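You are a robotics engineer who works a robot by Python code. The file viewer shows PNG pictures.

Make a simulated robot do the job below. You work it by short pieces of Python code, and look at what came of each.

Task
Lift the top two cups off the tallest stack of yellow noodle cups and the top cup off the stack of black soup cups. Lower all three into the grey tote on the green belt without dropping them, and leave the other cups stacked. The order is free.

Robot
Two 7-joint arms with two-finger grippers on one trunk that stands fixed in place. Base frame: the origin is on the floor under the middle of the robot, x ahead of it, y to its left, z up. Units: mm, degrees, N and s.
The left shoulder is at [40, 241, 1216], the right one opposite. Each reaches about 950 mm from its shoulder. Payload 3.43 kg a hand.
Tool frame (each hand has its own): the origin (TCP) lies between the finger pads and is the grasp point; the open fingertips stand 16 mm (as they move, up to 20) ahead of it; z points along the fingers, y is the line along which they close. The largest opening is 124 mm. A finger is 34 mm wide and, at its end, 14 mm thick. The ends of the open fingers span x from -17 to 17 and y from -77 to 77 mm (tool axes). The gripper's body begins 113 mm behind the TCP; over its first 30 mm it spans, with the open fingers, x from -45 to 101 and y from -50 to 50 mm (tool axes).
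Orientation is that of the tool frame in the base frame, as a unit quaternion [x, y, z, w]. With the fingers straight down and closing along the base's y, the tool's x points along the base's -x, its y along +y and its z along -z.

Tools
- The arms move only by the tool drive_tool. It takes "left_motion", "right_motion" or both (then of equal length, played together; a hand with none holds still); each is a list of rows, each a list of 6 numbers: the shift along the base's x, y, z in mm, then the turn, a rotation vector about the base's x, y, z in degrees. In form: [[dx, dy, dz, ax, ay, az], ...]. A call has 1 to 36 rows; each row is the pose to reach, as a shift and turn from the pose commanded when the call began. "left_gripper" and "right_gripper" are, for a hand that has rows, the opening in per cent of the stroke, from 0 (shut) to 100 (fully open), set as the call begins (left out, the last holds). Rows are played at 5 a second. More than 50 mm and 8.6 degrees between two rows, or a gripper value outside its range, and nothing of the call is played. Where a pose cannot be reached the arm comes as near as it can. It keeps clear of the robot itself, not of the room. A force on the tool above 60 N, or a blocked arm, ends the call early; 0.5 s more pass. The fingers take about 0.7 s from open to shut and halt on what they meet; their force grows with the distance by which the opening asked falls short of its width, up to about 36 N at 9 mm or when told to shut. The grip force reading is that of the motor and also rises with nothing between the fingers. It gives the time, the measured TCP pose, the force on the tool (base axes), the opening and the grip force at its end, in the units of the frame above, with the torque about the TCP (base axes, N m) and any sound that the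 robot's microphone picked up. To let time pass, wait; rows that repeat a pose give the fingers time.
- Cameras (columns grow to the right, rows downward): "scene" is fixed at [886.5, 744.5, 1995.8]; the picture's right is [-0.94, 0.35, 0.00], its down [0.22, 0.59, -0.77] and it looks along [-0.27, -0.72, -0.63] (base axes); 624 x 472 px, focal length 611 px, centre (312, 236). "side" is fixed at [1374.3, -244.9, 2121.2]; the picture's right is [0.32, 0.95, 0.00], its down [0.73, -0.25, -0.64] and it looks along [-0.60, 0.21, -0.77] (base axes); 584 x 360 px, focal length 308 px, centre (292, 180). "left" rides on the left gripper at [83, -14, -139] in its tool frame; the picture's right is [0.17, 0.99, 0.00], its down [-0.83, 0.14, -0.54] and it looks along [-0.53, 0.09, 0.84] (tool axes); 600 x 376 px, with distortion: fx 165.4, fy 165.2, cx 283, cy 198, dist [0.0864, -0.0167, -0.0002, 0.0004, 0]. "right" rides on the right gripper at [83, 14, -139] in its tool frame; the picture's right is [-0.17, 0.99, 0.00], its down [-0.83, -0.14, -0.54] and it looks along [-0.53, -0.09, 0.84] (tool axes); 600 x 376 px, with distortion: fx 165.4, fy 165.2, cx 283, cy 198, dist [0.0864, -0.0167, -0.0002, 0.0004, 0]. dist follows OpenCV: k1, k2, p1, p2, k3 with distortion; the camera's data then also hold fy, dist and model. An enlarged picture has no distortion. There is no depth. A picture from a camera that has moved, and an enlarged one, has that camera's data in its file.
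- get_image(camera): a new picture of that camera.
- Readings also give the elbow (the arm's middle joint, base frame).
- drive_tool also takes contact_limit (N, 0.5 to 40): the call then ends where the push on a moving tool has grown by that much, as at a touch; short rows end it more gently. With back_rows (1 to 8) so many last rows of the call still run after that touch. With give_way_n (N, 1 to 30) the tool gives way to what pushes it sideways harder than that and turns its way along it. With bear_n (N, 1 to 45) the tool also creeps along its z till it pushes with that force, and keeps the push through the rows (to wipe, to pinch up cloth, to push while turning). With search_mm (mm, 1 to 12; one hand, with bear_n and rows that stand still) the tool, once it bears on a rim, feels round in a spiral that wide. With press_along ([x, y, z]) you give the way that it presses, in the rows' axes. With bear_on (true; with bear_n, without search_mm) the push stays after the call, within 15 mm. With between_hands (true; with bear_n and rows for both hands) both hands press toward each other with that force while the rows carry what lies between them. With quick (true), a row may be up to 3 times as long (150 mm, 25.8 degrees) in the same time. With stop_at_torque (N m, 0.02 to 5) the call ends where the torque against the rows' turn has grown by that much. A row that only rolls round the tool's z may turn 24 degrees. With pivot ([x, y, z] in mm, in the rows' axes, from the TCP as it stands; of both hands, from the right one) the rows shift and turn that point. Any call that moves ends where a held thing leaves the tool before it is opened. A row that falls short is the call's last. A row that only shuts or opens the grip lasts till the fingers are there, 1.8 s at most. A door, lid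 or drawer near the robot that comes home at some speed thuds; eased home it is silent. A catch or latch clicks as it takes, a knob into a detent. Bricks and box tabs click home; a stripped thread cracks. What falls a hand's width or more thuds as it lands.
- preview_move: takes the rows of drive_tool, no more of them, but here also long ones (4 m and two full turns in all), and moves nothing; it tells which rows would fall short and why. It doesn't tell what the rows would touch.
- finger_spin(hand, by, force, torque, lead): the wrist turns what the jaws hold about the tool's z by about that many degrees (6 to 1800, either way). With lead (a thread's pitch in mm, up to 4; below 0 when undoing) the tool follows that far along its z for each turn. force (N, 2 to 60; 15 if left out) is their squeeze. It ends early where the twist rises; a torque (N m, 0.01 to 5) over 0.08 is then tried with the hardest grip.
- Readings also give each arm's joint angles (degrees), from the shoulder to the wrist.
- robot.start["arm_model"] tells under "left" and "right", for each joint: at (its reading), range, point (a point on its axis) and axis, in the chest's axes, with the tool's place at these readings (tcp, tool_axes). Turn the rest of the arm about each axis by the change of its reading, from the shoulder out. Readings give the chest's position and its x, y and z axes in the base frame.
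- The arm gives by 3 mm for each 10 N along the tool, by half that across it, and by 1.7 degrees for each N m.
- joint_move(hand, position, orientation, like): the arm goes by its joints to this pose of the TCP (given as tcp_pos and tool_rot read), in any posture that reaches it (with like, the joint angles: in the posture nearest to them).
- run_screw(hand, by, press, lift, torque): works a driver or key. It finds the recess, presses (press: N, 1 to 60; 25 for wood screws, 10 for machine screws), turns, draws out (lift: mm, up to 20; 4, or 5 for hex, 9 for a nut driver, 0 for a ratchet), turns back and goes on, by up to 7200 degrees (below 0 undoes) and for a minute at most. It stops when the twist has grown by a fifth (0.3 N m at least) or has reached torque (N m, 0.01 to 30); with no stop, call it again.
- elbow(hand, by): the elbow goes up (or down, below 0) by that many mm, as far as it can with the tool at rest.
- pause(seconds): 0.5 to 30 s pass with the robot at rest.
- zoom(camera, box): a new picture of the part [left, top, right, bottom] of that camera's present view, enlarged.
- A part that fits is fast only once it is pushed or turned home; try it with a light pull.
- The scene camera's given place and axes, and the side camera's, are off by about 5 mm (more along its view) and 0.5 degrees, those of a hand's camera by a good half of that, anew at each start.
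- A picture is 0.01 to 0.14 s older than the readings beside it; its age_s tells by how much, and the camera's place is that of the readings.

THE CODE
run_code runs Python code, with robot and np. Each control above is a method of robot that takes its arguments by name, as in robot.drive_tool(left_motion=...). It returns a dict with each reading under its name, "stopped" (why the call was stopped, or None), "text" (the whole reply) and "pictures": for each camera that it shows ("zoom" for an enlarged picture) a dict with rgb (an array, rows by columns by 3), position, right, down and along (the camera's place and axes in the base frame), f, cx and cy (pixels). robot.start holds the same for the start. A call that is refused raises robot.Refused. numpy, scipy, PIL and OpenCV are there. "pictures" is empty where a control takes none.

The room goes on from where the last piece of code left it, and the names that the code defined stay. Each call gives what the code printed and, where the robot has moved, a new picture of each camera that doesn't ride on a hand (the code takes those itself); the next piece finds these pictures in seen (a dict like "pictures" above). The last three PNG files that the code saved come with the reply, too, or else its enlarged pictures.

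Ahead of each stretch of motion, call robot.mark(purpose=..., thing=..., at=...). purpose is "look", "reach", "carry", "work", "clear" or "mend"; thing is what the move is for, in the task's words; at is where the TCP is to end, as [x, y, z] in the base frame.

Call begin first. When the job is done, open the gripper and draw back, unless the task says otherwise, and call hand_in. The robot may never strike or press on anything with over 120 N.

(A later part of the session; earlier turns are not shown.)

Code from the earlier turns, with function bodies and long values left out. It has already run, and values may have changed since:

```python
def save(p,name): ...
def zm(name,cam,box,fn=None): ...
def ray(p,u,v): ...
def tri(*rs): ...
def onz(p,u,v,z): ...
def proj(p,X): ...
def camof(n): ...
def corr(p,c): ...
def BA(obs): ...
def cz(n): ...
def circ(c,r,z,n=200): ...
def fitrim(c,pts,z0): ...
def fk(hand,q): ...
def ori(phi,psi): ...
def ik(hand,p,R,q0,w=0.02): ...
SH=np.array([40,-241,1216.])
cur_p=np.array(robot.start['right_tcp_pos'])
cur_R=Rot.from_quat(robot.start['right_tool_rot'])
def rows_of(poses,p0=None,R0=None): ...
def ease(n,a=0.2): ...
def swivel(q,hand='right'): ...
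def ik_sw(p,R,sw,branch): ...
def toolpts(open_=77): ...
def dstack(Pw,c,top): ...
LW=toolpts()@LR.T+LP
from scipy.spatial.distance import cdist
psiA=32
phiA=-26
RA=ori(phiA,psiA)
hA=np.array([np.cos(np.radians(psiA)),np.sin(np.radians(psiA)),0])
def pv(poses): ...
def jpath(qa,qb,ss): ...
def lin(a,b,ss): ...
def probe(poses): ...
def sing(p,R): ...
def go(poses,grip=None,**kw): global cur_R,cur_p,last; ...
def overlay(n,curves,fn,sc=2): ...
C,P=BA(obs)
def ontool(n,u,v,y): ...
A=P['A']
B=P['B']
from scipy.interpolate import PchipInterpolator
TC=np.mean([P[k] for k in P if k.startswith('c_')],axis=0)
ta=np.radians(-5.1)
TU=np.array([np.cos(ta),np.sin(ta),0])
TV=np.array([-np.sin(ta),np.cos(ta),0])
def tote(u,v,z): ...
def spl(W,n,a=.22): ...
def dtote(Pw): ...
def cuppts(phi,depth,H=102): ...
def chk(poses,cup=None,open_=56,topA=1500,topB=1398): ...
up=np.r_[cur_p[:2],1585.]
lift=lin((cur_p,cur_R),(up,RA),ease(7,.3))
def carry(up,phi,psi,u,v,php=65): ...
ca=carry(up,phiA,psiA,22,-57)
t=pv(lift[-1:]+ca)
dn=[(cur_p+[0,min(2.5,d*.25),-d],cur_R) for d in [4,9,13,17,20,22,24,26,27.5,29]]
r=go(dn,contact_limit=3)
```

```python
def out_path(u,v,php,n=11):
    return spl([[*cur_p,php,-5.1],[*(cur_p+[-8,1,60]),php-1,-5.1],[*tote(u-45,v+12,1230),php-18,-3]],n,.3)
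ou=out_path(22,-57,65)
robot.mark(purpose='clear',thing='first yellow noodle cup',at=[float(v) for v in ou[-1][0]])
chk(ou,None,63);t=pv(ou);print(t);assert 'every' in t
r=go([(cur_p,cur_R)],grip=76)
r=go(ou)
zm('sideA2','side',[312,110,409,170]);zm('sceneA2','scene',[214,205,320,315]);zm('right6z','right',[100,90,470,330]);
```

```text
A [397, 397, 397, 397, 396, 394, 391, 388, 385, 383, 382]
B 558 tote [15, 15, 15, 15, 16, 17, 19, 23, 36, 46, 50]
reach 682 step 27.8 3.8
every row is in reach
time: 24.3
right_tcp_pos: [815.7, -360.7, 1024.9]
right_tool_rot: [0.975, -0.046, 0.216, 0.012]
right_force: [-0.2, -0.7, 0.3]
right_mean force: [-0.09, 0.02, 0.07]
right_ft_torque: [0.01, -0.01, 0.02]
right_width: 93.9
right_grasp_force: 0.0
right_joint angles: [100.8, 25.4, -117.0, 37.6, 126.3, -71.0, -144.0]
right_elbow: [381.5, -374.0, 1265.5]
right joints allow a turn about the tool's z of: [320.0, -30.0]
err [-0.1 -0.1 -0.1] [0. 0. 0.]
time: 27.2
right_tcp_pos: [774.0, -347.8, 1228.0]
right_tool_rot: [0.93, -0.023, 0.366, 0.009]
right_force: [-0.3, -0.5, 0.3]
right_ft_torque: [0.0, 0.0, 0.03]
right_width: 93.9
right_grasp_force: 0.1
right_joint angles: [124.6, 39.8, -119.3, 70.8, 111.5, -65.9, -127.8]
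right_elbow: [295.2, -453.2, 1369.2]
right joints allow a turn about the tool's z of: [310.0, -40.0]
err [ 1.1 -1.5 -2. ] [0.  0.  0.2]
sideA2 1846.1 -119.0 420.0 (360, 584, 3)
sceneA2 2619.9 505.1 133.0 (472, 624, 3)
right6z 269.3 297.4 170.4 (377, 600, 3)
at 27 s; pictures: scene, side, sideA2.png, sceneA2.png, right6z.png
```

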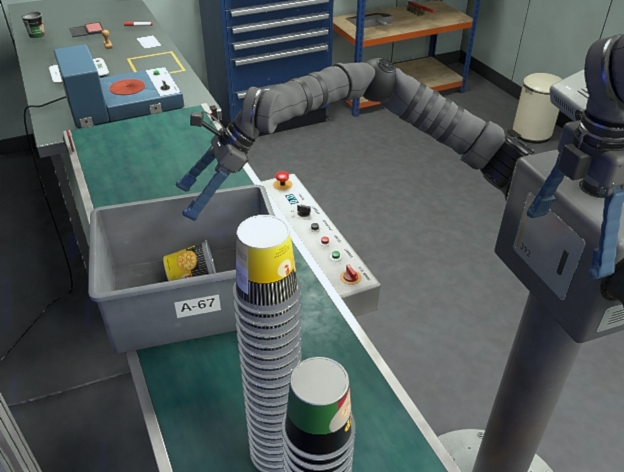

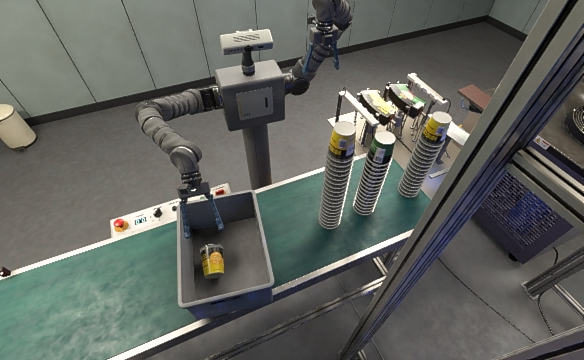

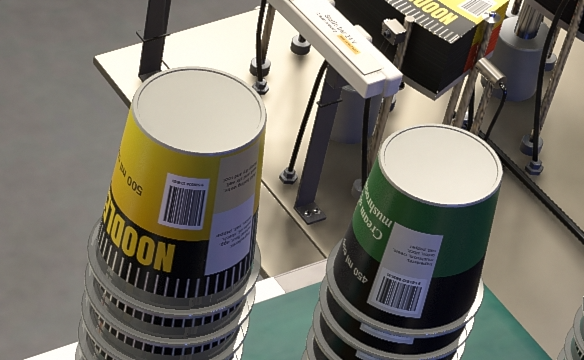

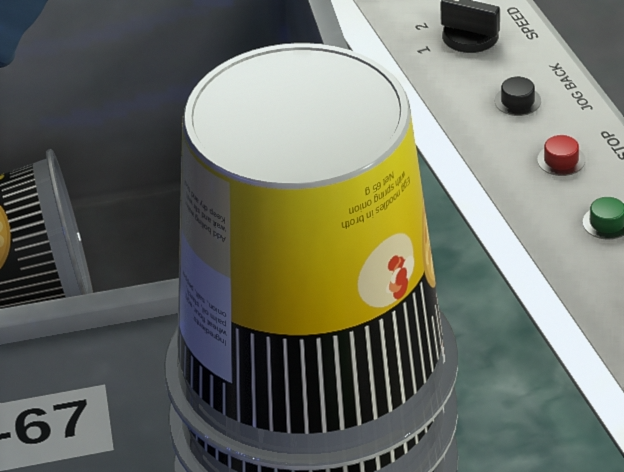

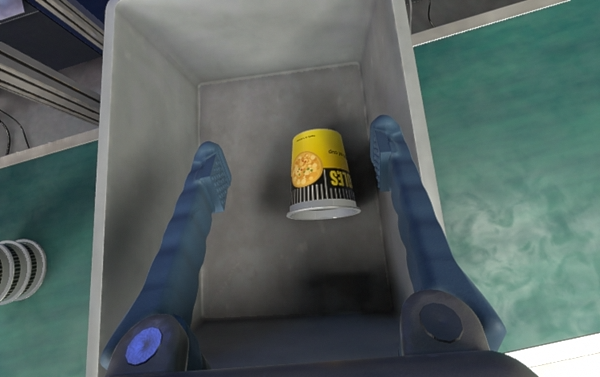

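```python
A2,e=tri(ray(cz('sideA2'),198,110.5),ray(cz('sceneA2'),297,115));print(A2,e)
def tuv(X): return np.array([(X-TC)@TU,(X-TC)@TV,X[2]])
for uv in [(199,84),(360,63),(202,319),(394,313)]:print(tuv(onz(cz('right6z'),*uv,987)))
print('cup rim',tuv(onz(cz('right6z'),323.5,213,1034.5)),'base',tuv(onz(cz('right6z'),317,136,1021)))
assert np.linalg.norm(A2-A-[0,0,-22])<3
gA2=np.array([A2[0],A2[1],A2[2]-33])
off=np.array([0,-1.,0])
g=gA2-off
re=spl([[*cur_p,47,-3],[735,-265,1315,27,5],[665,-80,1430,-10,24],[*(g-100*hA+[0,0,-2]),phiA,psiA],[*(g-50*hA),phiA,psiA],[*g,phiA,psiA]],30,.25)
chk(re,None,70);t=pv(re);print(t);assert 'every' in t
lat=np.array([-hA[1],hA[0],0]);print([(int((p-g)@hA),int((p-g)@lat)) for p,R in re[15:]])
```

```text
[ 740.6  145.2 1498.5] [0.30066184249733907, 0.3006618424974466]
[179.7 132.3 987. ]
[ 178.6 -134.1  987. ]
[-185.3  132.6  987. ]
[-188.6 -135.3  987. ]
cup rim [ -50.7  -55.3 1034.5] base [  56.5  -56.2 1021. ]
A [374, 371, 365, 357, 346, 333, 317, 297, 277, 257, 237, 218, 199, 181, 163, 143, 124, 102, 81, 64, 54, 52, 53, 36, 26, 21, 21, 20, 18, 18]
B 81 tote [48, 53, 61, 73, 89, 107, 119, 129, 142, 157, 174, 187, 192, 197, 201, 205, 207, 207, 204, 200, 197, 196, 199, 191, 180, 182, 187, 191, 193, 194]
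reach 604 step 32.5 5.3
every row is in reach
[(-192, -172), (-182, -149), (-170, -124), (-155, -97), (-140, -69), (-125, -42), (-111, -18), (-99, 0), (-76, 3), (-50, 0), (-32, 0), (-18, 0), (-8, 0), (-2, 0), (0, 0)]
at 27 s; pictures: scene, side
```

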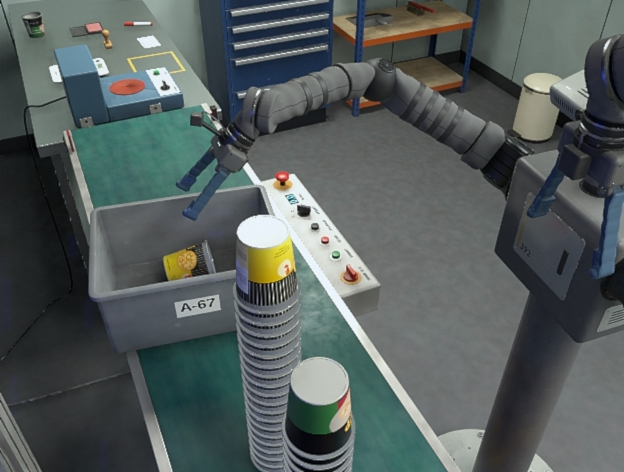

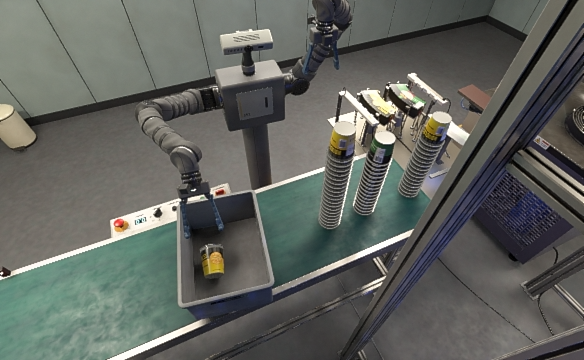

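```python
from scipy.ndimage import gaussian_filter1d
def spl2(W,n,sig=25,a=.22,b=.4):
    W=np.array(W,float);d=np.diff(W,axis=0);L=np.r_[0,np.cumsum(np.sqrt((d[:,:3]**2).sum(1)+(9*d[:,3:]**2).sum(1)))]
    N=int(L[-1]);s=np.linspace(0,L[-1],N);D=np.array([np.interp(s,L,W[:,k]) for k in range(5)]).T
    m=min(N-1,4*sig);E=np.r_[2*D[0]-D[m:0:-1],D,2*D[-1]-D[-2:-m-2:-1]]
    D=gaussian_filter1d(E,sig,axis=0)[m:m+N]
    t=(np.arange(n)+.5)/n;v=np.minimum(1,np.minimum(t/a,(1-t)/b));ss=np.cumsum(v)/v.sum()
    out=np.array([np.interp(ss*L[-1],s,D[:,k]) for k in range(5)]).T
    return [(w[:3],ori(w[3],w[4])) for w in out]
g=gA2-np.array([0.3,-0.7,-0.5])
re=spl2([[*cur_p,47,-3],[730,-270,1315,27,5],[645,-80,1435,-12,25],[*(g-130*hA),phiA,psiA],[*g,phiA,psiA]],30,28)
chk(re,None,70);t=pv(re);print(t);assert 'every' in t
print([(int((p-g)@hA),int((p-g)@lat)) for p,R in re[15:]])
robot.mark(purpose='reach',thing='second yellow noodle cup',at=[float(v) for v in gA2])
r=go(re,grip=88)
d=np.array(r['right_tcp_pos'])-gA2;print(d,d@lat)
if not r['stopped'] and np.linalg.norm(d)<4 and abs(d@lat)<2.2:
    r=go([(cur_p,cur_R)],grip=58)
zm('right2z','right',[150,110,420,330]);zm('scene3','scene',[205,180,375,330]);
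```

```text
A [374, 369, 362, 352, 338, 322, 301, 278, 255, 232, 211, 191, 173, 155, 138, 120, 101, 86, 77, 71, 61, 47, 35, 26, 22, 21, 21, 19, 18, 18]
B 81 tote [48, 55, 65, 80, 99, 117, 128, 141, 156, 173, 183, 189, 195, 202, 208, 212, 213, 213, 212, 209, 204, 197, 190, 181, 181, 185, 189, 192, 193, 194]
reach 603 step 32.8 5.5
every row is in reach
[(-189, -121), (-176, -92), (-161, -63), (-147, -36), (-131, -15), (-112, -4), (-90, 0), (-69, 0), (-51, 0), (-35, 0), (-22, 0), (-12, 0), (-5, 0), (-1, 0), (0, 0)]
time: 33.5
right_tcp_pos: [741.3, 146.0, 1463.8]
right_tool_rot: [0.509, 0.149, 0.815, -0.236]
right_force: [-0.7, 1.0, 0.0]
right_ft_torque: [-0.01, 0.01, 0.0]
right_width: 108.9
right_grasp_force: 0.2
right_joint angles: [105.3, 8.1, -89.9, 73.5, -9.8, -43.9, -53.5]
right_elbow: [396.5, -260.4, 1312.2]
right joints allow a turn about the tool's z of: [200.0, -180.0]
err [ 1.   0.1 -2.2] [-0.1 -0.1  0.4]
[ 0.7  0.8 -1.7] 0.29874257021403494
time: 34.3
right_tcp_pos: [741.2, 145.4, 1465.4]
right_tool_rot: [0.509, 0.149, 0.815, -0.236]
right_force: [-0.2, -0.1, 0.9]
right_mean force: [0.13, -0.08, 0.35]
right_ft_torque: [0.0, 0.05, -0.02]
right_width: 74.9
right_grasp_force: 7.8
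right_joint angles: [105.4, 8.1, -89.9, 73.4, -9.8, -43.8, -53.5]
right_elbow: [396.5, -260.4, 1312.2]
right joints allow a turn about the tool's z of: [200.0, -180.0]
err [ 0.9 -0.5 -0.6] [-0.1 -0.1  0.4]
right2z 292.8 297.0 152.4 (377, 600, 3)
scene3 1921.2 381.2 176.2 (472, 624, 3)
at 34 s; pictures: scene, side, right2z.png, scene3.png
```

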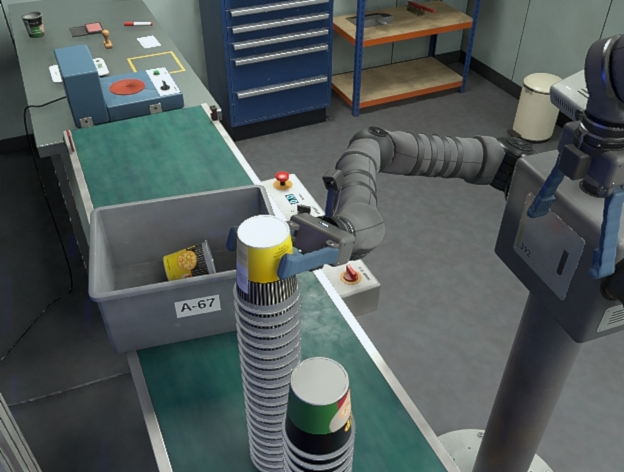

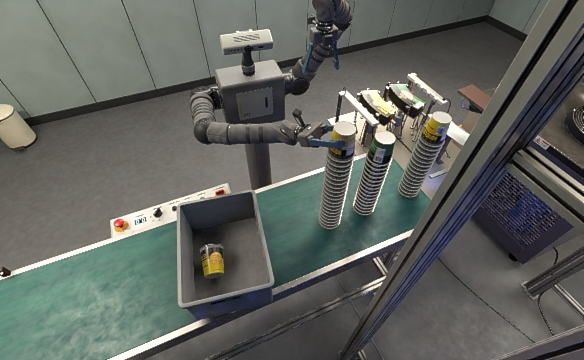

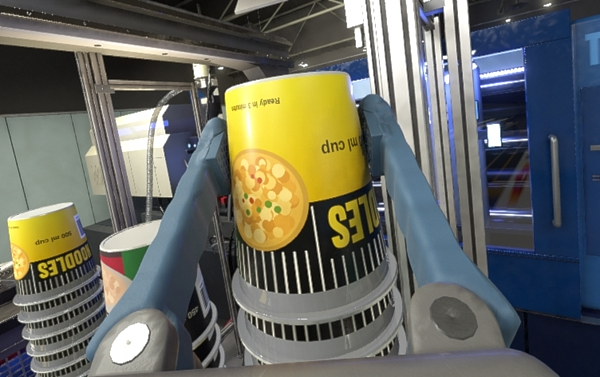

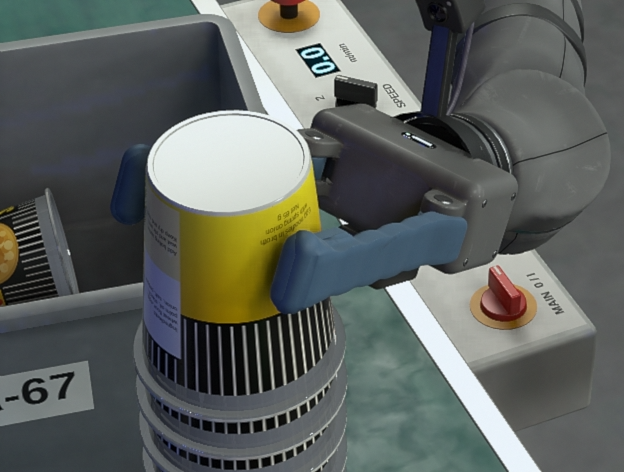

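```python
robot.mark(purpose='carry',thing='second yellow noodle cup',at=[float(v) for v in tote(22,58,1025)])
zg=cur_p[2]
r=go(lin((cur_p,cur_R),(cur_p+[0,0,45],RA),ease(7,.35)))
zm('right3z','right',[150,110,420,330]);zm('scene3','scene',[205,170,375,330]);
```

```text
time: 36.1
right_tcp_pos: [740.4, 144.5, 1509.9]
right_tool_rot: [0.509, 0.149, 0.815, -0.236]
right_force: [-0.3, 0.3, -0.5]
right_ft_torque: [-0.02, -0.01, -0.03]
right_width: 73.3
right_grasp_force: 4.8
right_joint angles: [110.6, 7.0, -91.0, 69.9, -5.0, -40.5, -55.2]
right_elbow: [384.2, -254.0, 1344.3]
right joints allow a turn about the tool's z of: [340.0, -180.0]
err [ 0.1 -1.4 -1.1] [-0.1 -0.1  0.4]
right3z 292.8 297.0 152.4 (377, 600, 3)
scene3 1801.2 376.9 194.7 (472, 624, 3)
at 36 s; pictures: scene, side, right3z.png, scene3.png
```

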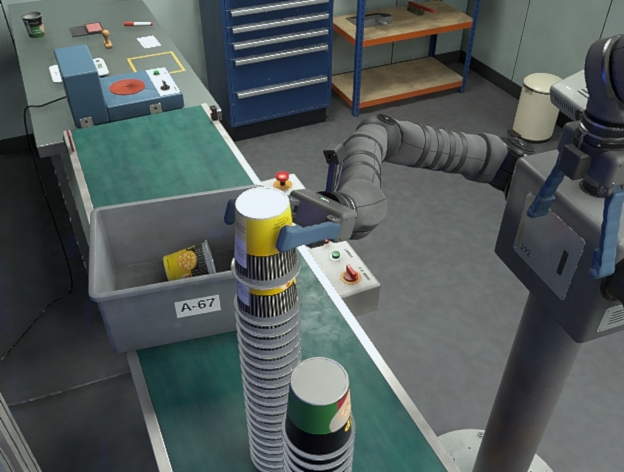

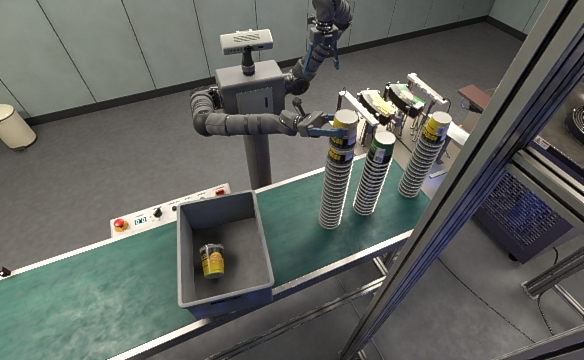

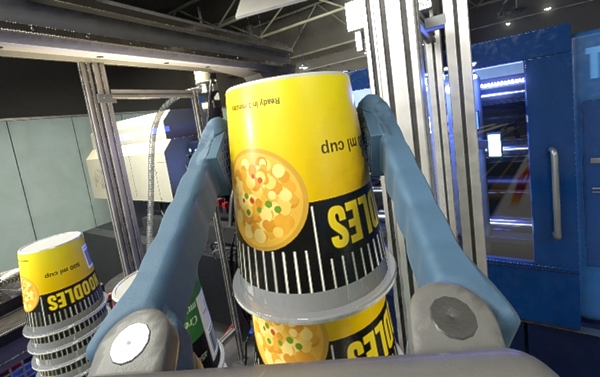

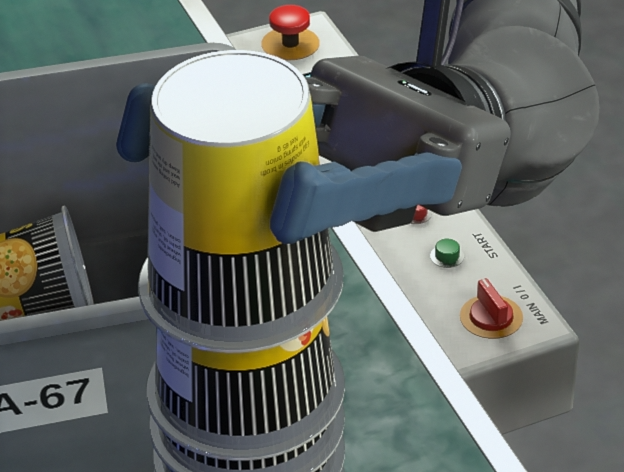

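```python
x,y,_=cur_p
ca=spl2([[*cur_p,phiA,psiA],[x,y,1572,phiA,psiA],[x+3,y-25,1588,phiA+1,psiA-1],[x+12,y-95,1580,phiA+7,psiA-7],[778,-60,1505,0,15],[800,-180,1370,30,2],[*tote(10,62,1225),54,-5],[*tote(22,59,1042),65,-5.1]],34,14,.22,.25)
chk(ca,cuppts(phiA,33),topA=1477);t=pv(ca);print(t);assert 'every' in t
prof=[(round(float(np.hypot(p[0]-x,p[1]-y)),1),int(p[2]-69-1477)) for p,R in ca[:12]];print(prof)
assert all(h>12 for l,h in prof if 1<l<90)
r=go(ca)
if not r['stopped']:
    D=r['right_tcp_pos'][2]-1024
    r=go([(cur_p+[0,0,-D*s],cur_R) for s in [.17,.35,.52,.66,.78,.87,.94,1]],contact_limit=3)
zm('right5z','right',[100,90,470,330]);zm('side4','side',[160,170,290,320]);
```

```text
A [0, 0, 0, 1, 19, 34, 37, 32, 27, 40, 65, 82, 102, 124, 144, 165, 186, 206, 223, 236, 247, 258, 269, 277, 280, 281, 281, 282, 282, 283, 283, 283, 283, 283]
B 91 tote [232, 238, 248, 262, 278, 289, 291, 289, 294, 297, 298, 296, 273, 246, 220, 196, 173, 153, 132, 110, 88, 69, 53, 42, 21, 16, 17, 17, 18, 18, 18, 18, 18, 19]
reach 685 step 33.4 5.4
every row is in reach
[(0.0, -32), (0.0, -25), (0.0, -14), (0.2, 1), (3.2, 20), (18.0, 35), (44.2, 39), (75.9, 36), (105.2, 27), (131.1, 10), (156.7, -6), (182.3, -23)]
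time: 43.2
right_tcp_pos: [828.3, -247.3, 1041.3]
right_tool_rot: [0.975, -0.041, 0.218, 0.008]
right_force: [1.2, -0.3, 0.3]
right_ft_torque: [-0.01, -0.02, -0.01]
right_width: 73.3
right_grasp_force: 5.7
right_joint angles: [101.8, 14.4, -118.5, 34.7, 127.9, -73.1, -135.5]
right_elbow: [398.9, -306.4, 1275.5]
right joints allow a turn about the tool's z of: [310.0, -40.0]
err [ 1.4 -0.6 -0.7] [ 0.1 -0.2  0.3]
time: 45.0
right_tcp_pos: [827.5, -247.7, 1024.9]
right_tool_rot: [0.975, -0.041, 0.218, 0.008]
right_force: [-0.2, 0.0, 2.5]
right_ft_torque: [-0.04, 0.06, -0.01]
right_width: 73.3
right_grasp_force: 4.1
right_joint angles: [101.4, 14.3, -121.6, 35.4, 129.3, -70.4, -136.1]
right_elbow: [397.0, -309.2, 1268.5]
right joints allow a turn about the tool's z of: [310.0, -40.0]
err [ 0.6 -1.   0.2] [ 0.1 -0.2  0.3]
right5z 269.3 297.4 170.4 (377, 600, 3)
side4 738.5 452.8 24.0 (360, 584, 3)
at 45 s; pictures: scene, side, right5z.png, side4.png
```

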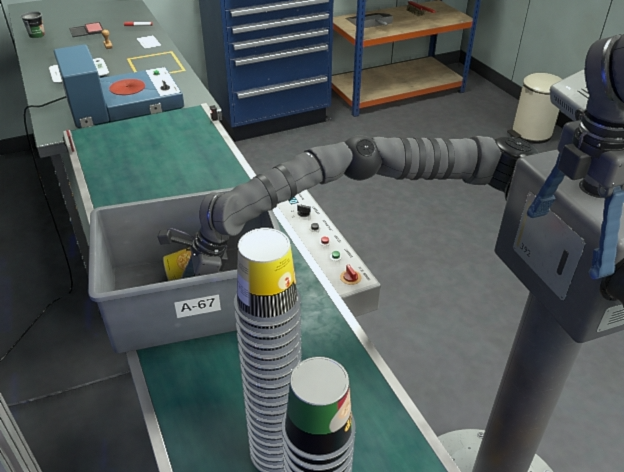

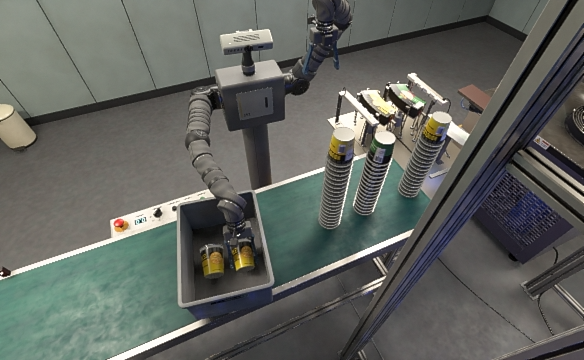

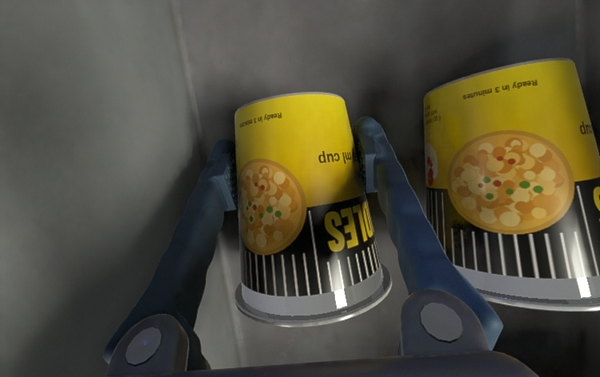

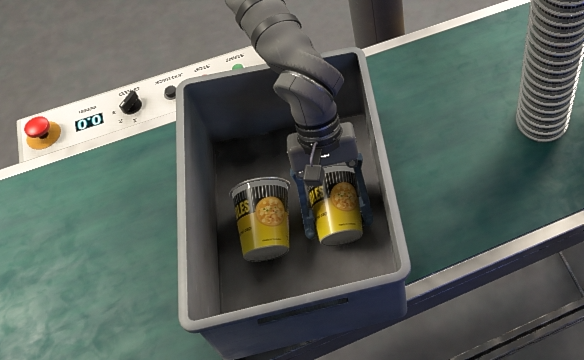

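```python
ou=spl2([[*cur_p,65,-5.1],[*(cur_p+[-8,0,70]),64,-5.1],[*tote(-30,52,1230),47,-3]],11,15,.3,.3)
robot.mark(purpose='clear',thing='second yellow noodle cup',at=[float(v) for v in ou[-1][0]])
chk(ou,None,63);t=pv(ou);print(t);assert 'every' in t
r=go([(cur_p,cur_R)],grip=75)
r=go(ou)
phiB=-10;psiB=30;RB=ori(phiB,psiB);hB=np.array([np.cos(np.radians(psiB)),np.sin(np.radians(psiB)),0]);latB=np.array([-hB[1],hB[0],0])
gB=np.array([B[0],B[1],1367.]);g=gB-np.array([0.6,-0.5,-0.8])
re=spl2([[*cur_p,47,-3],[700,-150,1300,25,12],[600,40,1355,-3,32],[575,160,1367,-10,34],[*(g-140*hB),phiB,psiB],[*g,phiB,psiB]],34,28,.2,.35)
chk(re,None,70,topA=1477);print(pv(re+[(g+[0,0,50],RB),(g+[0,0,105],RB)]))
print([(int((p-g)@hB),int((p-g)@latB)) for p,R in re[18:]])
print('left',min(cdist(toolpts(70)@R.as_matrix().T+p,LW).min() for p,R in re))
zm('right6z','right',[100,90,470,330]);zm('sceneB2','scene',[266,350,372,470]);
```

```text
A [283, 283, 283, 284, 285, 286, 286, 286, 286, 286, 286]
B 457 tote [12, 12, 12, 12, 13, 14, 15, 19, 32, 43, 46]
reach 683 step 28.3 3.2
every row is in reach
time: 45.8
right_tcp_pos: [827.4, -247.1, 1023.5]
right_tool_rot: [0.975, -0.041, 0.218, 0.008]
right_force: [0.3, -0.4, 0.2]
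right_mean force: [-0.3, 0.16, 0.99]
right_ft_torque: [0.01, -0.02, 0.0]
right_width: 93.2
right_grasp_force: 0.1
right_joint angles: [101.3, 14.3, -121.6, 35.5, 129.2, -70.3, -136.1]
right_elbow: [396.1, -305.0, 1270.4]
right joints allow a turn about the tool's z of: [310.0, -40.0]
err [ 0.5 -0.4 -1.2] [ 0.1 -0.2  0.3]
time: 48.4
right_tcp_pos: [775.8, -247.5, 1232.0]
right_tool_rot: [0.931, -0.023, 0.364, 0.008]
right_force: [-0.3, 0.8, -0.5]
right_ft_torque: [-0.02, 0.01, 0.03]
right_width: 93.2
right_grasp_force: 0.0
right_joint angles: [125.9, 30.1, -121.3, 72.1, 111.7, -66.1, -116.8]
right_elbow: [319.0, -399.4, 1396.5]
right joints allow a turn about the tool's z of: [300.0, -60.0]
err [1.3 1.5 2. ] [0.1 0.3 0.2]
A [277, 273, 265, 255, 242, 225, 205, 186, 167, 147, 130, 117, 108, 104, 105, 110, 115, 94, 77, 64, 54, 46, 43, 41, 40, 41, 45, 45, 46, 50, 50, 51, 51, 51]
B 19 tote [45, 47, 51, 58, 67, 80, 98, 117, 124, 127, 133, 142, 154, 163, 167, 172, 176, 190, 201, 210, 223, 237, 246, 253, 251, 263, 273, 282, 289, 296, 300, 304, 306, 307]
reach 659 step 30.6 5.0
right hand would fall short: row 36 (row 36: joint 2 at its end (1 is at the shoulder); short by 9.0 mm and 0.0 degrees; no clear posture reaches the last pose from here)
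[(-225, -106), (-213, -78), (-197, -54), (-175, -32), (-152, -15), (-129, -4), (-105, -1), (-83, 0), (-64, 0), (-47, 0), (-32, 0), (-20, 0), (-11, 0), (-5, 0), (-1, 0), (0, 0)]
left 80.65379509452073
right6z 269.3 297.4 170.4 (377, 600, 3)
sceneB2 2401.5 284.5 -448.4 (472, 624, 3)
at 48 s; pictures: scene, side, right6z.png, sceneB2.png
```

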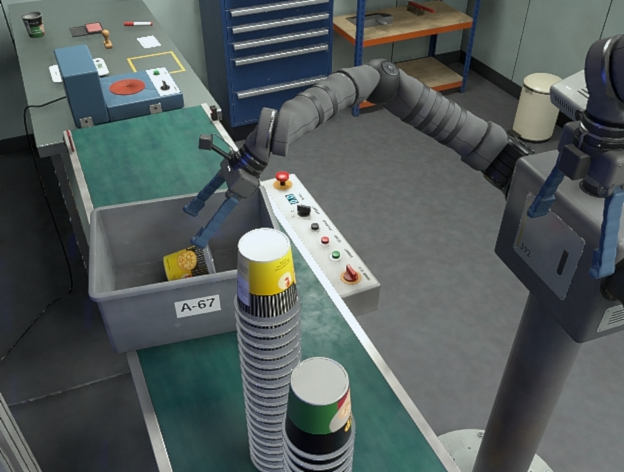

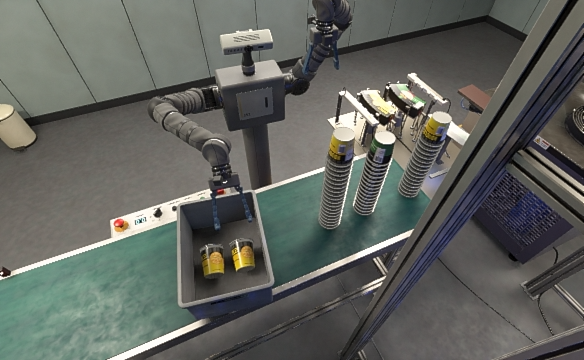

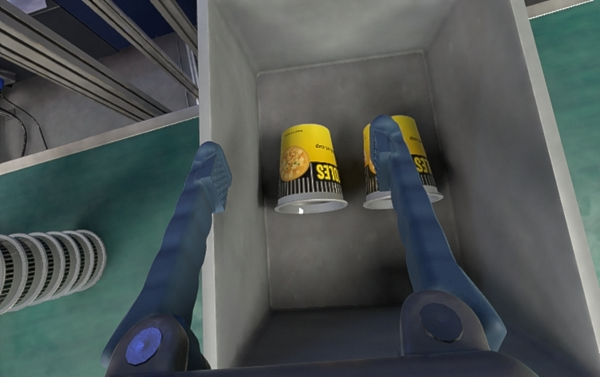

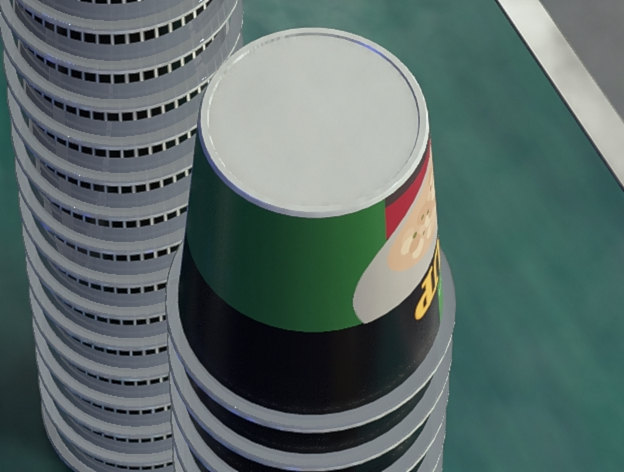

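```python
def toolpts(open_=77):
    L=[]
    for s in (-1,1):
        for x in (-17,17):
            for z in np.linspace(20,-110,14): L.append([x,s*np.interp(z,[-110,10],[56,open_]),z])
    for z in (-113,-135,-160):
        for x,y in [(-45,-25),(-45,25),(-28,52),(-28,-52),(28,52),(28,-52),(101,35),(101,-10)]:L.append([x,y,z])
    for z in (-190,-220,-245,-275):
        for a in np.arange(8)*np.pi/4:L.append([52*np.cos(a),52*np.sin(a),z])
    return np.array(L,float)
def reachB(phiB,psiB,n=30):
    hB=np.array([np.cos(np.radians(psiB)),np.sin(np.radians(psiB)),0])
    return spl2([[*cur_p,47,-3],[700,-150,1300,25,12],[600,40,1355,phiB+7,32],[578,150,1367,phiB,psiB],[*(g-140*hB),phiB,psiB],[*g,phiB,psiB]],n,28,.2,.35)
for ph in (-10,-16):
    for ps in (33,36,39):
        re=reachB(ph,ps);R=ori(ph,ps)
        da=min(dstack(toolpts(67)@R_.as_matrix().T+p,A,1477) for p,R_ in re)
        print(ph,ps,int(da),pv(re+[(g+[0,0,d],R) for d in (40,80,100,115,130,150)]))
```

```text
-10 33 38 right hand would fall short: row 35, 36 (row 35: the arm would meet the robot's body; short by 18.0 mm and 0.0 degrees; no clear posture reaches the last pose from here)
-10 36 32 right hand would fall short: row 35, 36 (row 35: the arm would meet the robot's body; short by 6.0 mm and 0.0 degrees; no clear posture reaches the last pose from here)
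-10 39 27 right hand would fall short: row 36 (row 36: the arm would meet the robot's body; short by 18.0 mm and 0.0 degrees; no clear posture reaches the last pose from here)
-16 33 38 right hand would fall short: row 35, 36 (row 35: the arm would meet the robot's body; short by 10.0 mm and 0.0 degrees; no clear posture reaches the last pose from here)
-16 36 32 right hand would fall short: row 36 (row 36: the arm would meet the robot's body; short by 16.0 mm and 0.0 degrees; no clear posture reaches the last pose from here)
-16 39 27 right hand would fall short: row 36 (row 36: the arm would meet the robot's body; short by 8.0 mm and 0.0 degrees; no clear posture reaches the last pose from here)
at 48 s; pictures: scene, side
```

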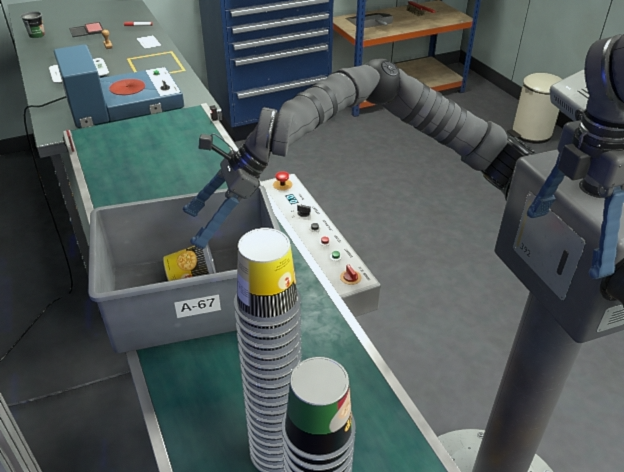

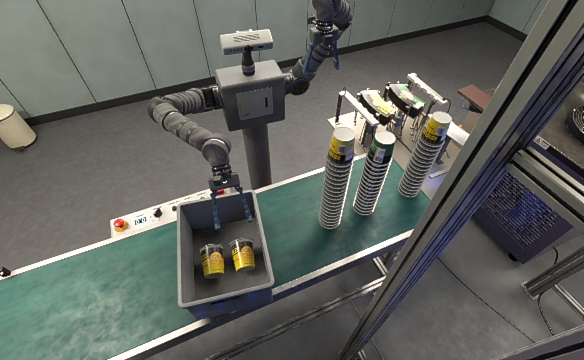

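```python
phiB=-12;psiB=36;RB=ori(phiB,psiB);hB=np.array([np.cos(np.radians(psiB)),np.sin(np.radians(psiB)),0]);latB=np.array([-hB[1],hB[0],0])
re=reachB(phiB,psiB,34)
def carryB(p0,n=36):
    x,y,_=p0;top=np.array([x,y,1470.])
    return spl2([[*p0,phiB,psiB],[x,y,1464,phiB,psiB],[*(top-22*hB),phiB,psiB],[*(top-125*hB+[0,0,-8]),phiB,psiB],[588,165,1440,phiB+4,psiB],[600,50,1400,5,28],[670,-150,1310,42,8],[*tote(-88,5,1225),74,-5],[*tote(-100,0,1140),82,-5.1],[*tote(-103,0,1042),83,-5.1]],n,14,.17,.2)
ca=carryB(g+[0,0,45]);chk(ca,cuppts(phiB,31,95),topA=1477,topB=1376)
t=pv(re[3::3]+[(g+[0,0,45],RB)]+ca[1::2]);print(t);assert 'every' in t
print('left',min(cdist(toolpts(70)@R.as_matrix().T+p,LW).min() for p,R in re+ca))
chk(re,None,67,topA=1477);t=pv(re);print(t);assert 'every' in t
robot.mark(purpose='reach',thing='top cup of the stack of black soup cups',at=[float(v) for v in gB])
r=go(re,grip=84)
d=np.array(r['right_tcp_pos'])-gB;print(d,d@latB)
zm('right7z','right',[150,110,420,330]);overlay('right7z',[circ(B,35,1398),circ(B,47.3,1303.5)],'right7z.png',1.5)
zm('scene7','scene',[230,290,430,472]);zm('side7','side',[310,100,420,180]);
```

```text
A [46, 46, 46, 46, 46, 46, 46, 44, 39, 44, 56, 63, 66, 75, 85, 97, 108, 120, 136, 156, 179, 203, 227, 252, 278, 304, 327, 335, 337, 338, 338, 338, 338, 338, 338, 338]
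B 0 tote [309, 314, 322, 331, 328, 313, 294, 282, 280, 276, 269, 258, 246, 228, 203, 178, 154, 131, 110, 92, 78, 67, 59, 49, 42, 38, 35, 28, 21, 16, 15, 14, 13, 13, 13, 13]
reach 671 step 35.8 6.2
every row is in reach
left 58.05012971789301
A [279, 275, 268, 258, 245, 229, 209, 190, 171, 152, 134, 120, 110, 105, 105, 108, 112, 96, 78, 63, 50, 38, 33, 32, 34, 36, 38, 39, 40, 42, 42, 43, 43, 43]
B 16 tote [45, 47, 51, 58, 67, 79, 96, 115, 123, 126, 132, 141, 153, 160, 163, 167, 171, 183, 191, 198, 208, 216, 220, 224, 225, 238, 249, 259, 268, 275, 280, 284, 286, 287]
reach 655 step 30.1 5.0
every row is in reach
time: 55.7
right_tcp_pos: [728.1, 321.2, 1368.0]
right_tool_rot: [0.598, 0.199, 0.738, -0.24]
right_force: [-0.1, -0.2, -0.2]
right_ft_torque: [-0.03, -0.03, -0.04]
right_width: 103.8
right_grasp_force: 0.2
right_joint angles: [108.5, -15.9, -102.6, 51.8, 7.4, -37.1, -56.3]
right_elbow: [366.0, -113.6, 1315.3]
right joints allow a turn about the tool's z of: [290.0, -50.0]
err [1.7 0.1 0.2] [-0.4 -0.1  0.3]
[1.1 0.6 1. ] -0.12752201800555885
right7z 292.8 297.0 152.4 (377, 600, 3)
scene7 1583.4 265.3 -140.0 (472, 624, 3)
side7 1384.6 -36.5 360.0 (360, 584, 3)
at 56 s; pictures: scene, side, right7z.png, scene7.png, side7.png
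```

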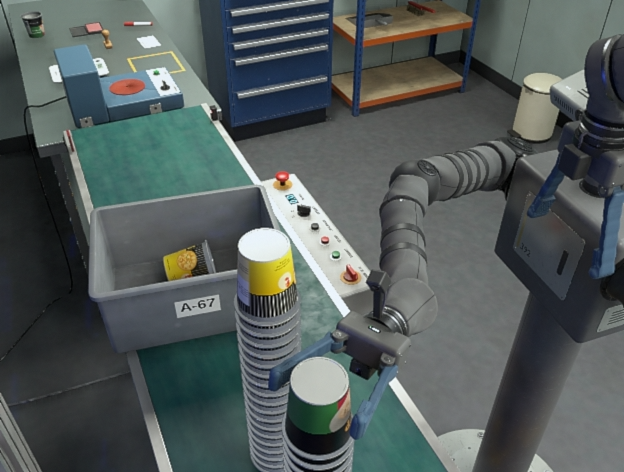

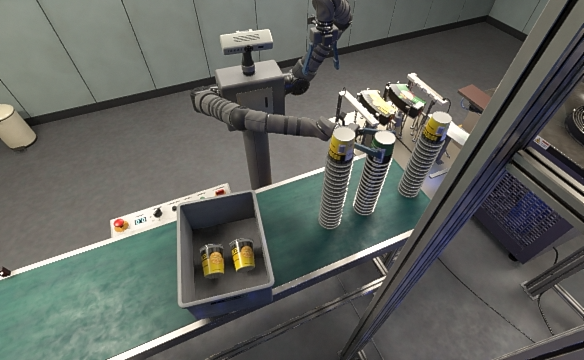

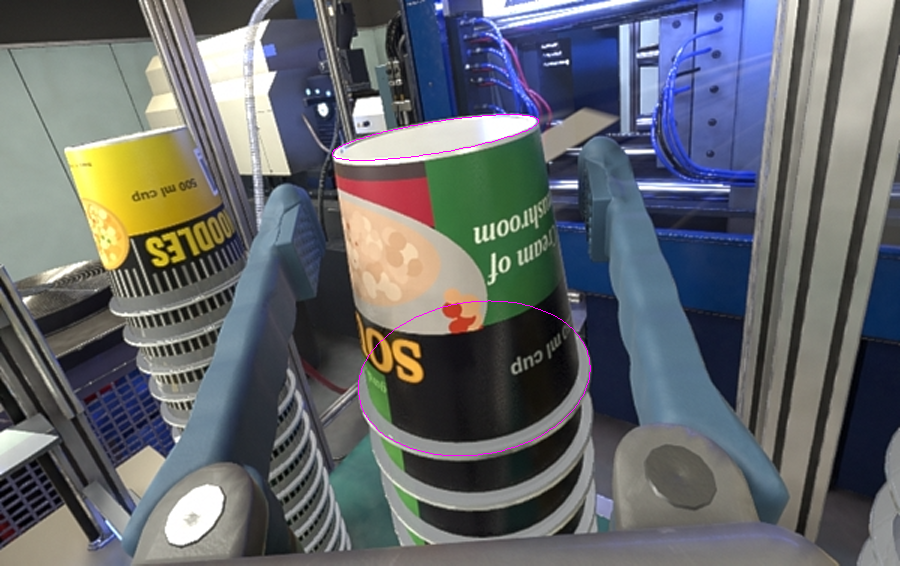

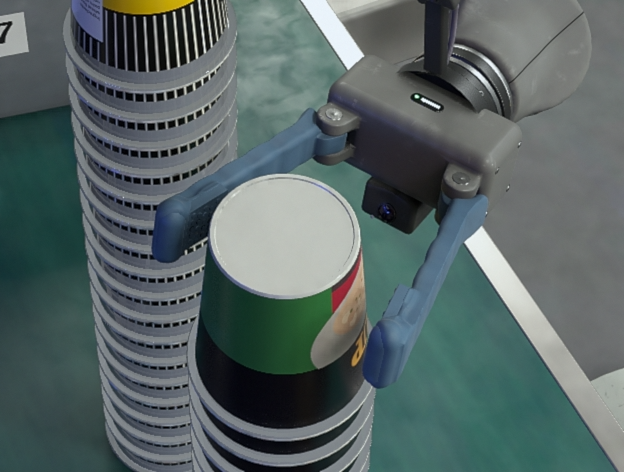

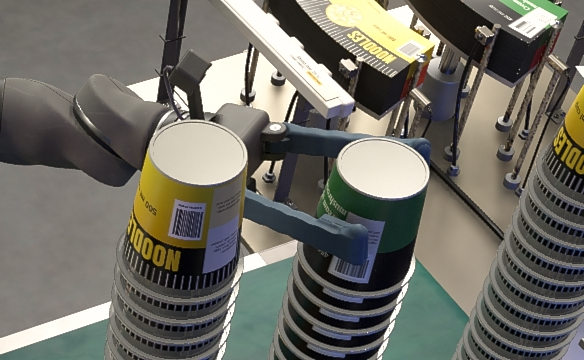

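```python
r=go([(cur_p,cur_R)],grip=58)
if r['right_grasp_force']>5:
    robot.mark(purpose='carry',thing='black soup cup',at=[float(v) for v in tote(-102,0,1025)])
    r=go(lin((cur_p,cur_R),(cur_p+[0,0,42],RB),ease(7,.35)))
zm('right8z','right',[150,110,420,330]);zm('scene7','scene',[230,290,430,472]);
```

```text
time: 56.8
right_tcp_pos: [728.1, 321.2, 1367.9]
right_tool_rot: [0.598, 0.199, 0.738, -0.24]
right_force: [0.1, -0.1, -0.1]
right_mean force: [0.12, -0.2, -0.08]
right_ft_torque: [0.02, 0.02, -0.01]
right_width: 75.0
right_grasp_force: 7.6
right_joint angles: [108.5, -15.9, -102.7, 51.8, 7.4, -37.1, -56.3]
right_elbow: [367.9, -108.5, 1318.2]
right joints allow a turn about the tool's z of: [290.0, -50.0]
err [1.7 0.1 0.1] [-0.4 -0.1  0.3]
time: 58.6
right_tcp_pos: [726.9, 319.2, 1409.0]
right_tool_rot: [0.599, 0.199, 0.738, -0.24]
right_force: [-0.3, -0.5, 0.1]
right_ft_torque: [0.01, 0.01, 0.02]
right_width: 73.9
right_grasp_force: 5.0
right_joint angles: [112.6, -16.9, -102.9, 48.3, 13.3, -33.2, -60.5]
right_elbow: [357.5, -105.2, 1339.7]
right joints allow a turn about the tool's z of: [290.0, -40.0]
err [ 0.5 -1.9 -0.8] [-0.4 -0.   0.3]
right8z 292.8 297.0 152.4 (377, 600, 3)
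scene7 1583.4 265.3 -140.0 (472, 624, 3)
at 59 s; pictures: scene, side, right8z.png, scene7.png
```

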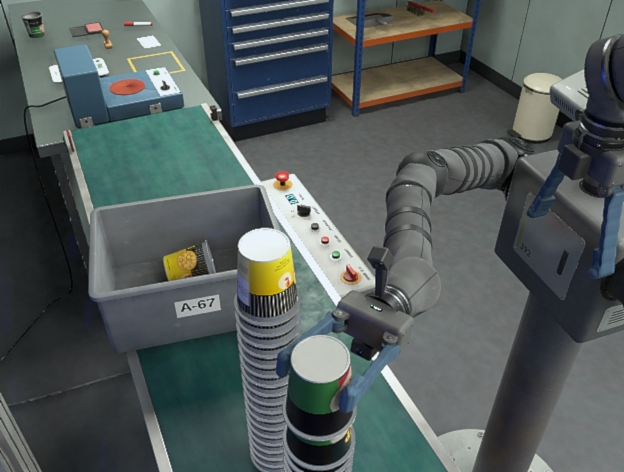

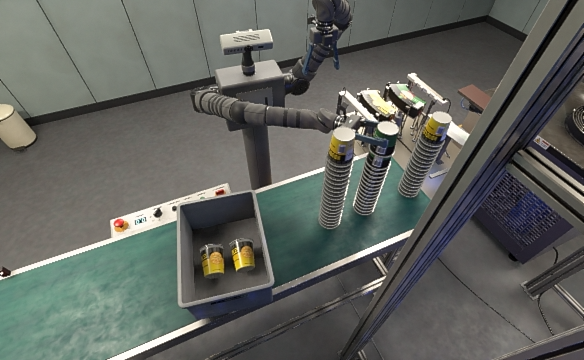

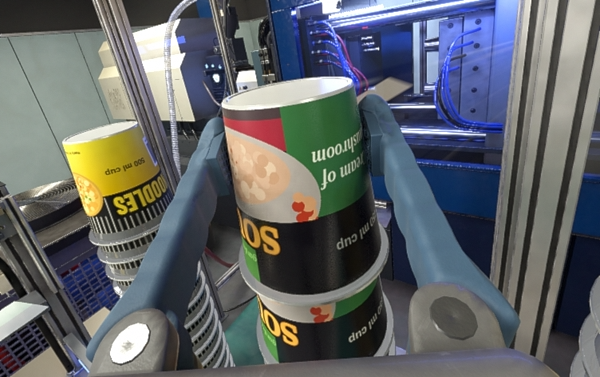

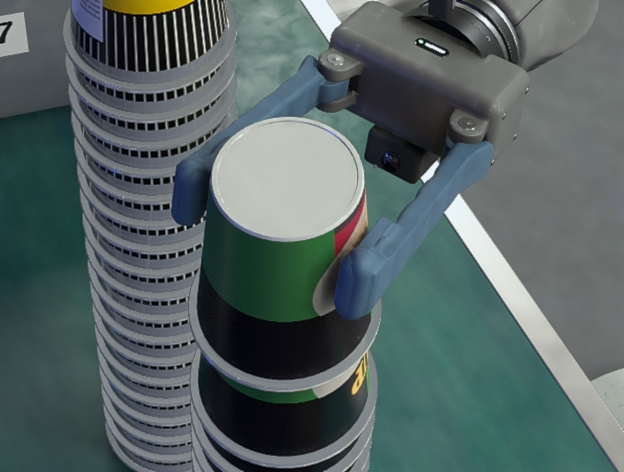

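```python
print('cup2 rim',tuv(onz(cz('right6z'),311,206,1034.5)),'cup1 rim',tuv(onz(cz('right6z'),403,201,1034.5)),'near corner',tuv(onz(cz('right6z'),271,311,987)))
x,y,_=cur_p;top=np.array([x,y,1474.])
ca=spl2([[*cur_p,phiB,psiB],[x,y,1468,phiB,psiB],[*(top-22*hB),phiB,psiB],[*(top-125*hB+[0,0,-10]),phiB,psiB],[588,165,1440,phiB+4,psiB],[600,50,1400,5,28],[670,-150,1310,42,8],[*tote(-86,5,1228),74,-5],[*tote(-99,0,1140),82,-5.1],[*tote(-101,0,1042),83,-5.1]],36,14,.19,.24)
chk(ca,cuppts(phiB,30,95),topA=1477,topB=1376);t=pv(ca);print(t);assert 'every' in t
prof=[(round(float(np.hypot(p[0]-x,p[1]-y)),1),int(p[2]-66-1376)) for p,R in ca[:12]];print(prof)
assert all(h>12 for l,h in prof if 1.5<l<90)
r=go(ca)
zm('right9z','right',[100,90,470,330]);zm('side4','side',[160,170,290,320]);
if not r['stopped'] and r['right_grasp_force']>3 and np.linalg.norm(r['right_force'])<2.5 and np.linalg.norm(np.array(r['right_tcp_pos'])-cur_p)<5:
    D=r['right_tcp_pos'][2]-1024.5
    r=go([(cur_p+[0,0,-D*s],cur_R) for s in [.17,.35,.52,.66,.78,.87,.94,1]],contact_limit=3)
    zm('right9z','right',[100,90,470,330]);zm('side4','side',[160,170,290,320]);
```

```text
cup2 rim [ -47.    59.2 1034.5] cup1 rim [ -50.4  -57.2 1034.5] near corner [-186.7  131.2  987. ]
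A [46, 46, 46, 46, 46, 46, 46, 45, 40, 42, 54, 63, 66, 75, 85, 97, 108, 122, 140, 161, 186, 211, 236, 263, 290, 317, 333, 336, 337, 338, 338, 338, 338, 338, 338, 338]
B 0 tote [307, 312, 319, 329, 334, 322, 303, 283, 279, 277, 271, 258, 247, 229, 202, 176, 151, 127, 106, 88, 75, 64, 55, 47, 41, 38, 32, 25, 18, 16, 15, 15, 14, 14, 14, 14]
reach 673 step 37.3 6.5
every row is in reach
[(0.0, -29), (0.0, -21), (0.0, -7), (1.1, 10), (11.9, 26), (39.7, 30), (75.1, 26), (112.3, 22), (146.2, 15), (179.5, 6), (210.9, -3), (236.0, -15)]
time: 66.1
right_tcp_pos: [701.1, -294.5, 1042.7]
right_tool_rot: [0.997, -0.043, 0.063, 0.002]
right_force: [-0.1, 0.1, -0.1]
right_ft_torque: [0.0, 0.03, 0.01]
right_width: 73.9
right_grasp_force: 4.9
right_joint angles: [107.7, 31.3, -113.8, 60.5, 135.1, -94.6, -121.0]
right_elbow: [356.5, -404.3, 1303.8]
right joints allow a turn about the tool's z of: [300.0, -60.0]
err [1.9 0.  0.7] [ 0.1 -0.2  0.2]
right9z 269.3 297.4 170.4 (377, 600, 3)
side4 738.5 452.8 24.0 (360, 584, 3)
time: 68.4
right_tcp_pos: [698.8, -294.6, 1026.1]
right_tool_rot: [0.997, -0.044, 0.063, 0.002]
right_force: [0.9, -0.4, 0.6]
right_ft_torque: [0.01, 0.03, -0.05]
right_width: 73.9
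right_grasp_force: 4.7
right_joint angles: [106.0, 31.9, -113.5, 61.5, 133.1, -92.8, -121.0]
right_elbow: [357.8, -413.4, 1293.2]
right joints allow a turn about the tool's z of: [310.0, -60.0]
stopped in row 8 (right hand): the force on the tool changed by as much as was asked; the commanded pose now lies on the row's line, as far along as the tool got
err [-0.4 -0.1  2.3] [ 0.1 -0.2  0.1]
right9z 269.3 297.4 170.4 (377, 600, 3)
side4 738.5 452.8 24.0 (360, 584, 3)
at 68 s; pictures: scene, side, right9z.png, side4.png
```

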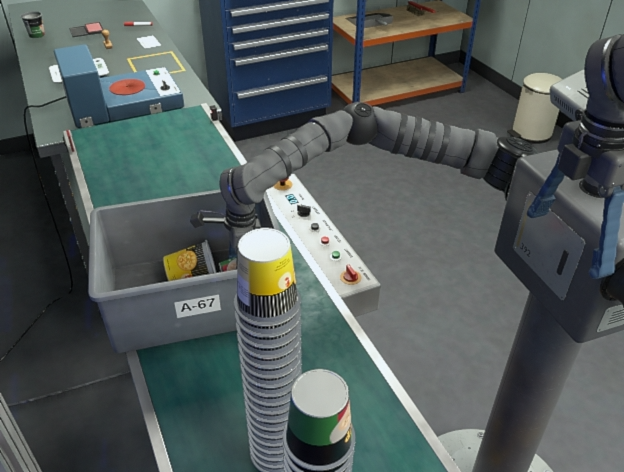

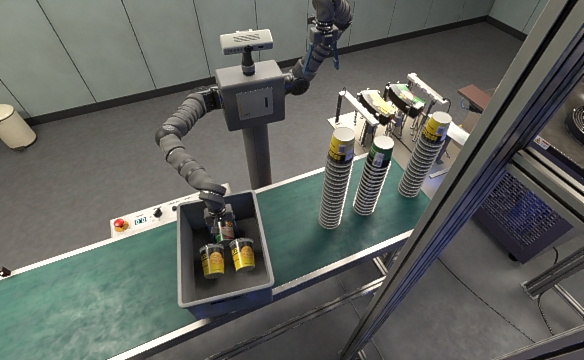

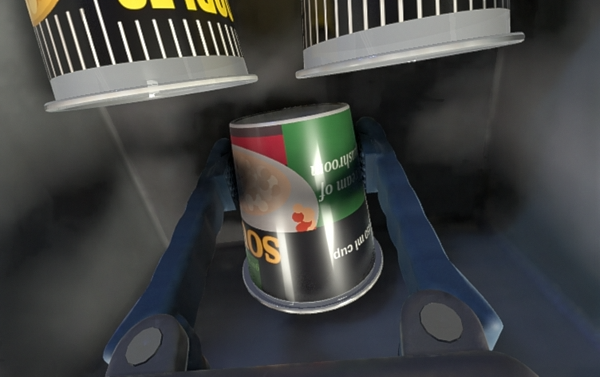

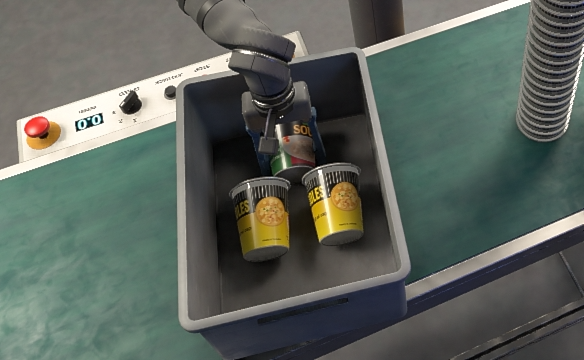

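```python
ou=spl2([[*cur_p,83,-5.1],[*(cur_p+[2,0,110]),83,-5.1],[*(cur_p+[-4,0,185]),81,-5.1],[620,-288,1300,76,-5.1]],15,16,.3,.3)
chk(ou,None,70);t=pv(ou);print(t);assert 'every' in t
robot.mark(purpose='clear',thing='black soup cup',at=[float(v) for v in ou[-1][0]])
r=go([(cur_p,cur_R)],grip=90)
r=go(ou)
zm('sideF','side',[160,170,290,320]);zm('sideG','side',[300,100,470,240]);zm('rightF','right',[150,60,420,260]);
```

```text
A [324, 324, 324, 324, 324, 324, 324, 324, 324, 325, 326, 327, 328, 329, 329]
B 497 tote [21, 22, 24, 33, 57, 63, 63, 64, 66, 69, 80, 94, 105, 113, 115]
reach 658 step 28.7 1.2
every row is in reach
time: 69.2
right_tcp_pos: [698.8, -294.7, 1026.1]
right_tool_rot: [0.997, -0.044, 0.063, 0.002]
right_force: [-0.2, 0.7, 0.2]
right_mean force: [-0.01, -0.06, 0.13]
right_ft_torque: [-0.02, 0.01, 0.01]
right_width: 111.7
right_grasp_force: 0.0
right_joint angles: [106.0, 31.9, -113.5, 61.5, 133.1, -92.8, -121.0]
right_elbow: [357.8, -413.4, 1293.2]
right joints allow a turn about the tool's z of: [310.0, -60.0]
err [ 0.  -0.1  0. ] [0. 0. 0.]
time: 72.7
right_tcp_pos: [620.7, -288.6, 1299.4]
right_tool_rot: [0.992, -0.043, 0.118, 0.005]
right_force: [0.0, -0.7, 0.6]
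right_ft_torque: [0.02, 0.01, 0.04]
right_width: 111.7
right_grasp_force: 0.0
right_joint angles: [133.5, 34.2, -112.6, 68.0, 152.8, -117.5, -105.8]
right_elbow: [280.5, -421.3, 1424.0]
right joints allow a turn about the tool's z of: [290.0, -100.0]
err [ 0.7 -0.6 -0.6] [0.1 0.4 0.1]
sideF 738.5 452.8 24.0 (360, 584, 3)
sideG 791.2 52.9 205.7 (360, 584, 3)
rightF 322.4 296.6 256.9 (377, 600, 3)
at 73 s; pictures: scene, side, sideF.png, sideG.png, rightF.png
```

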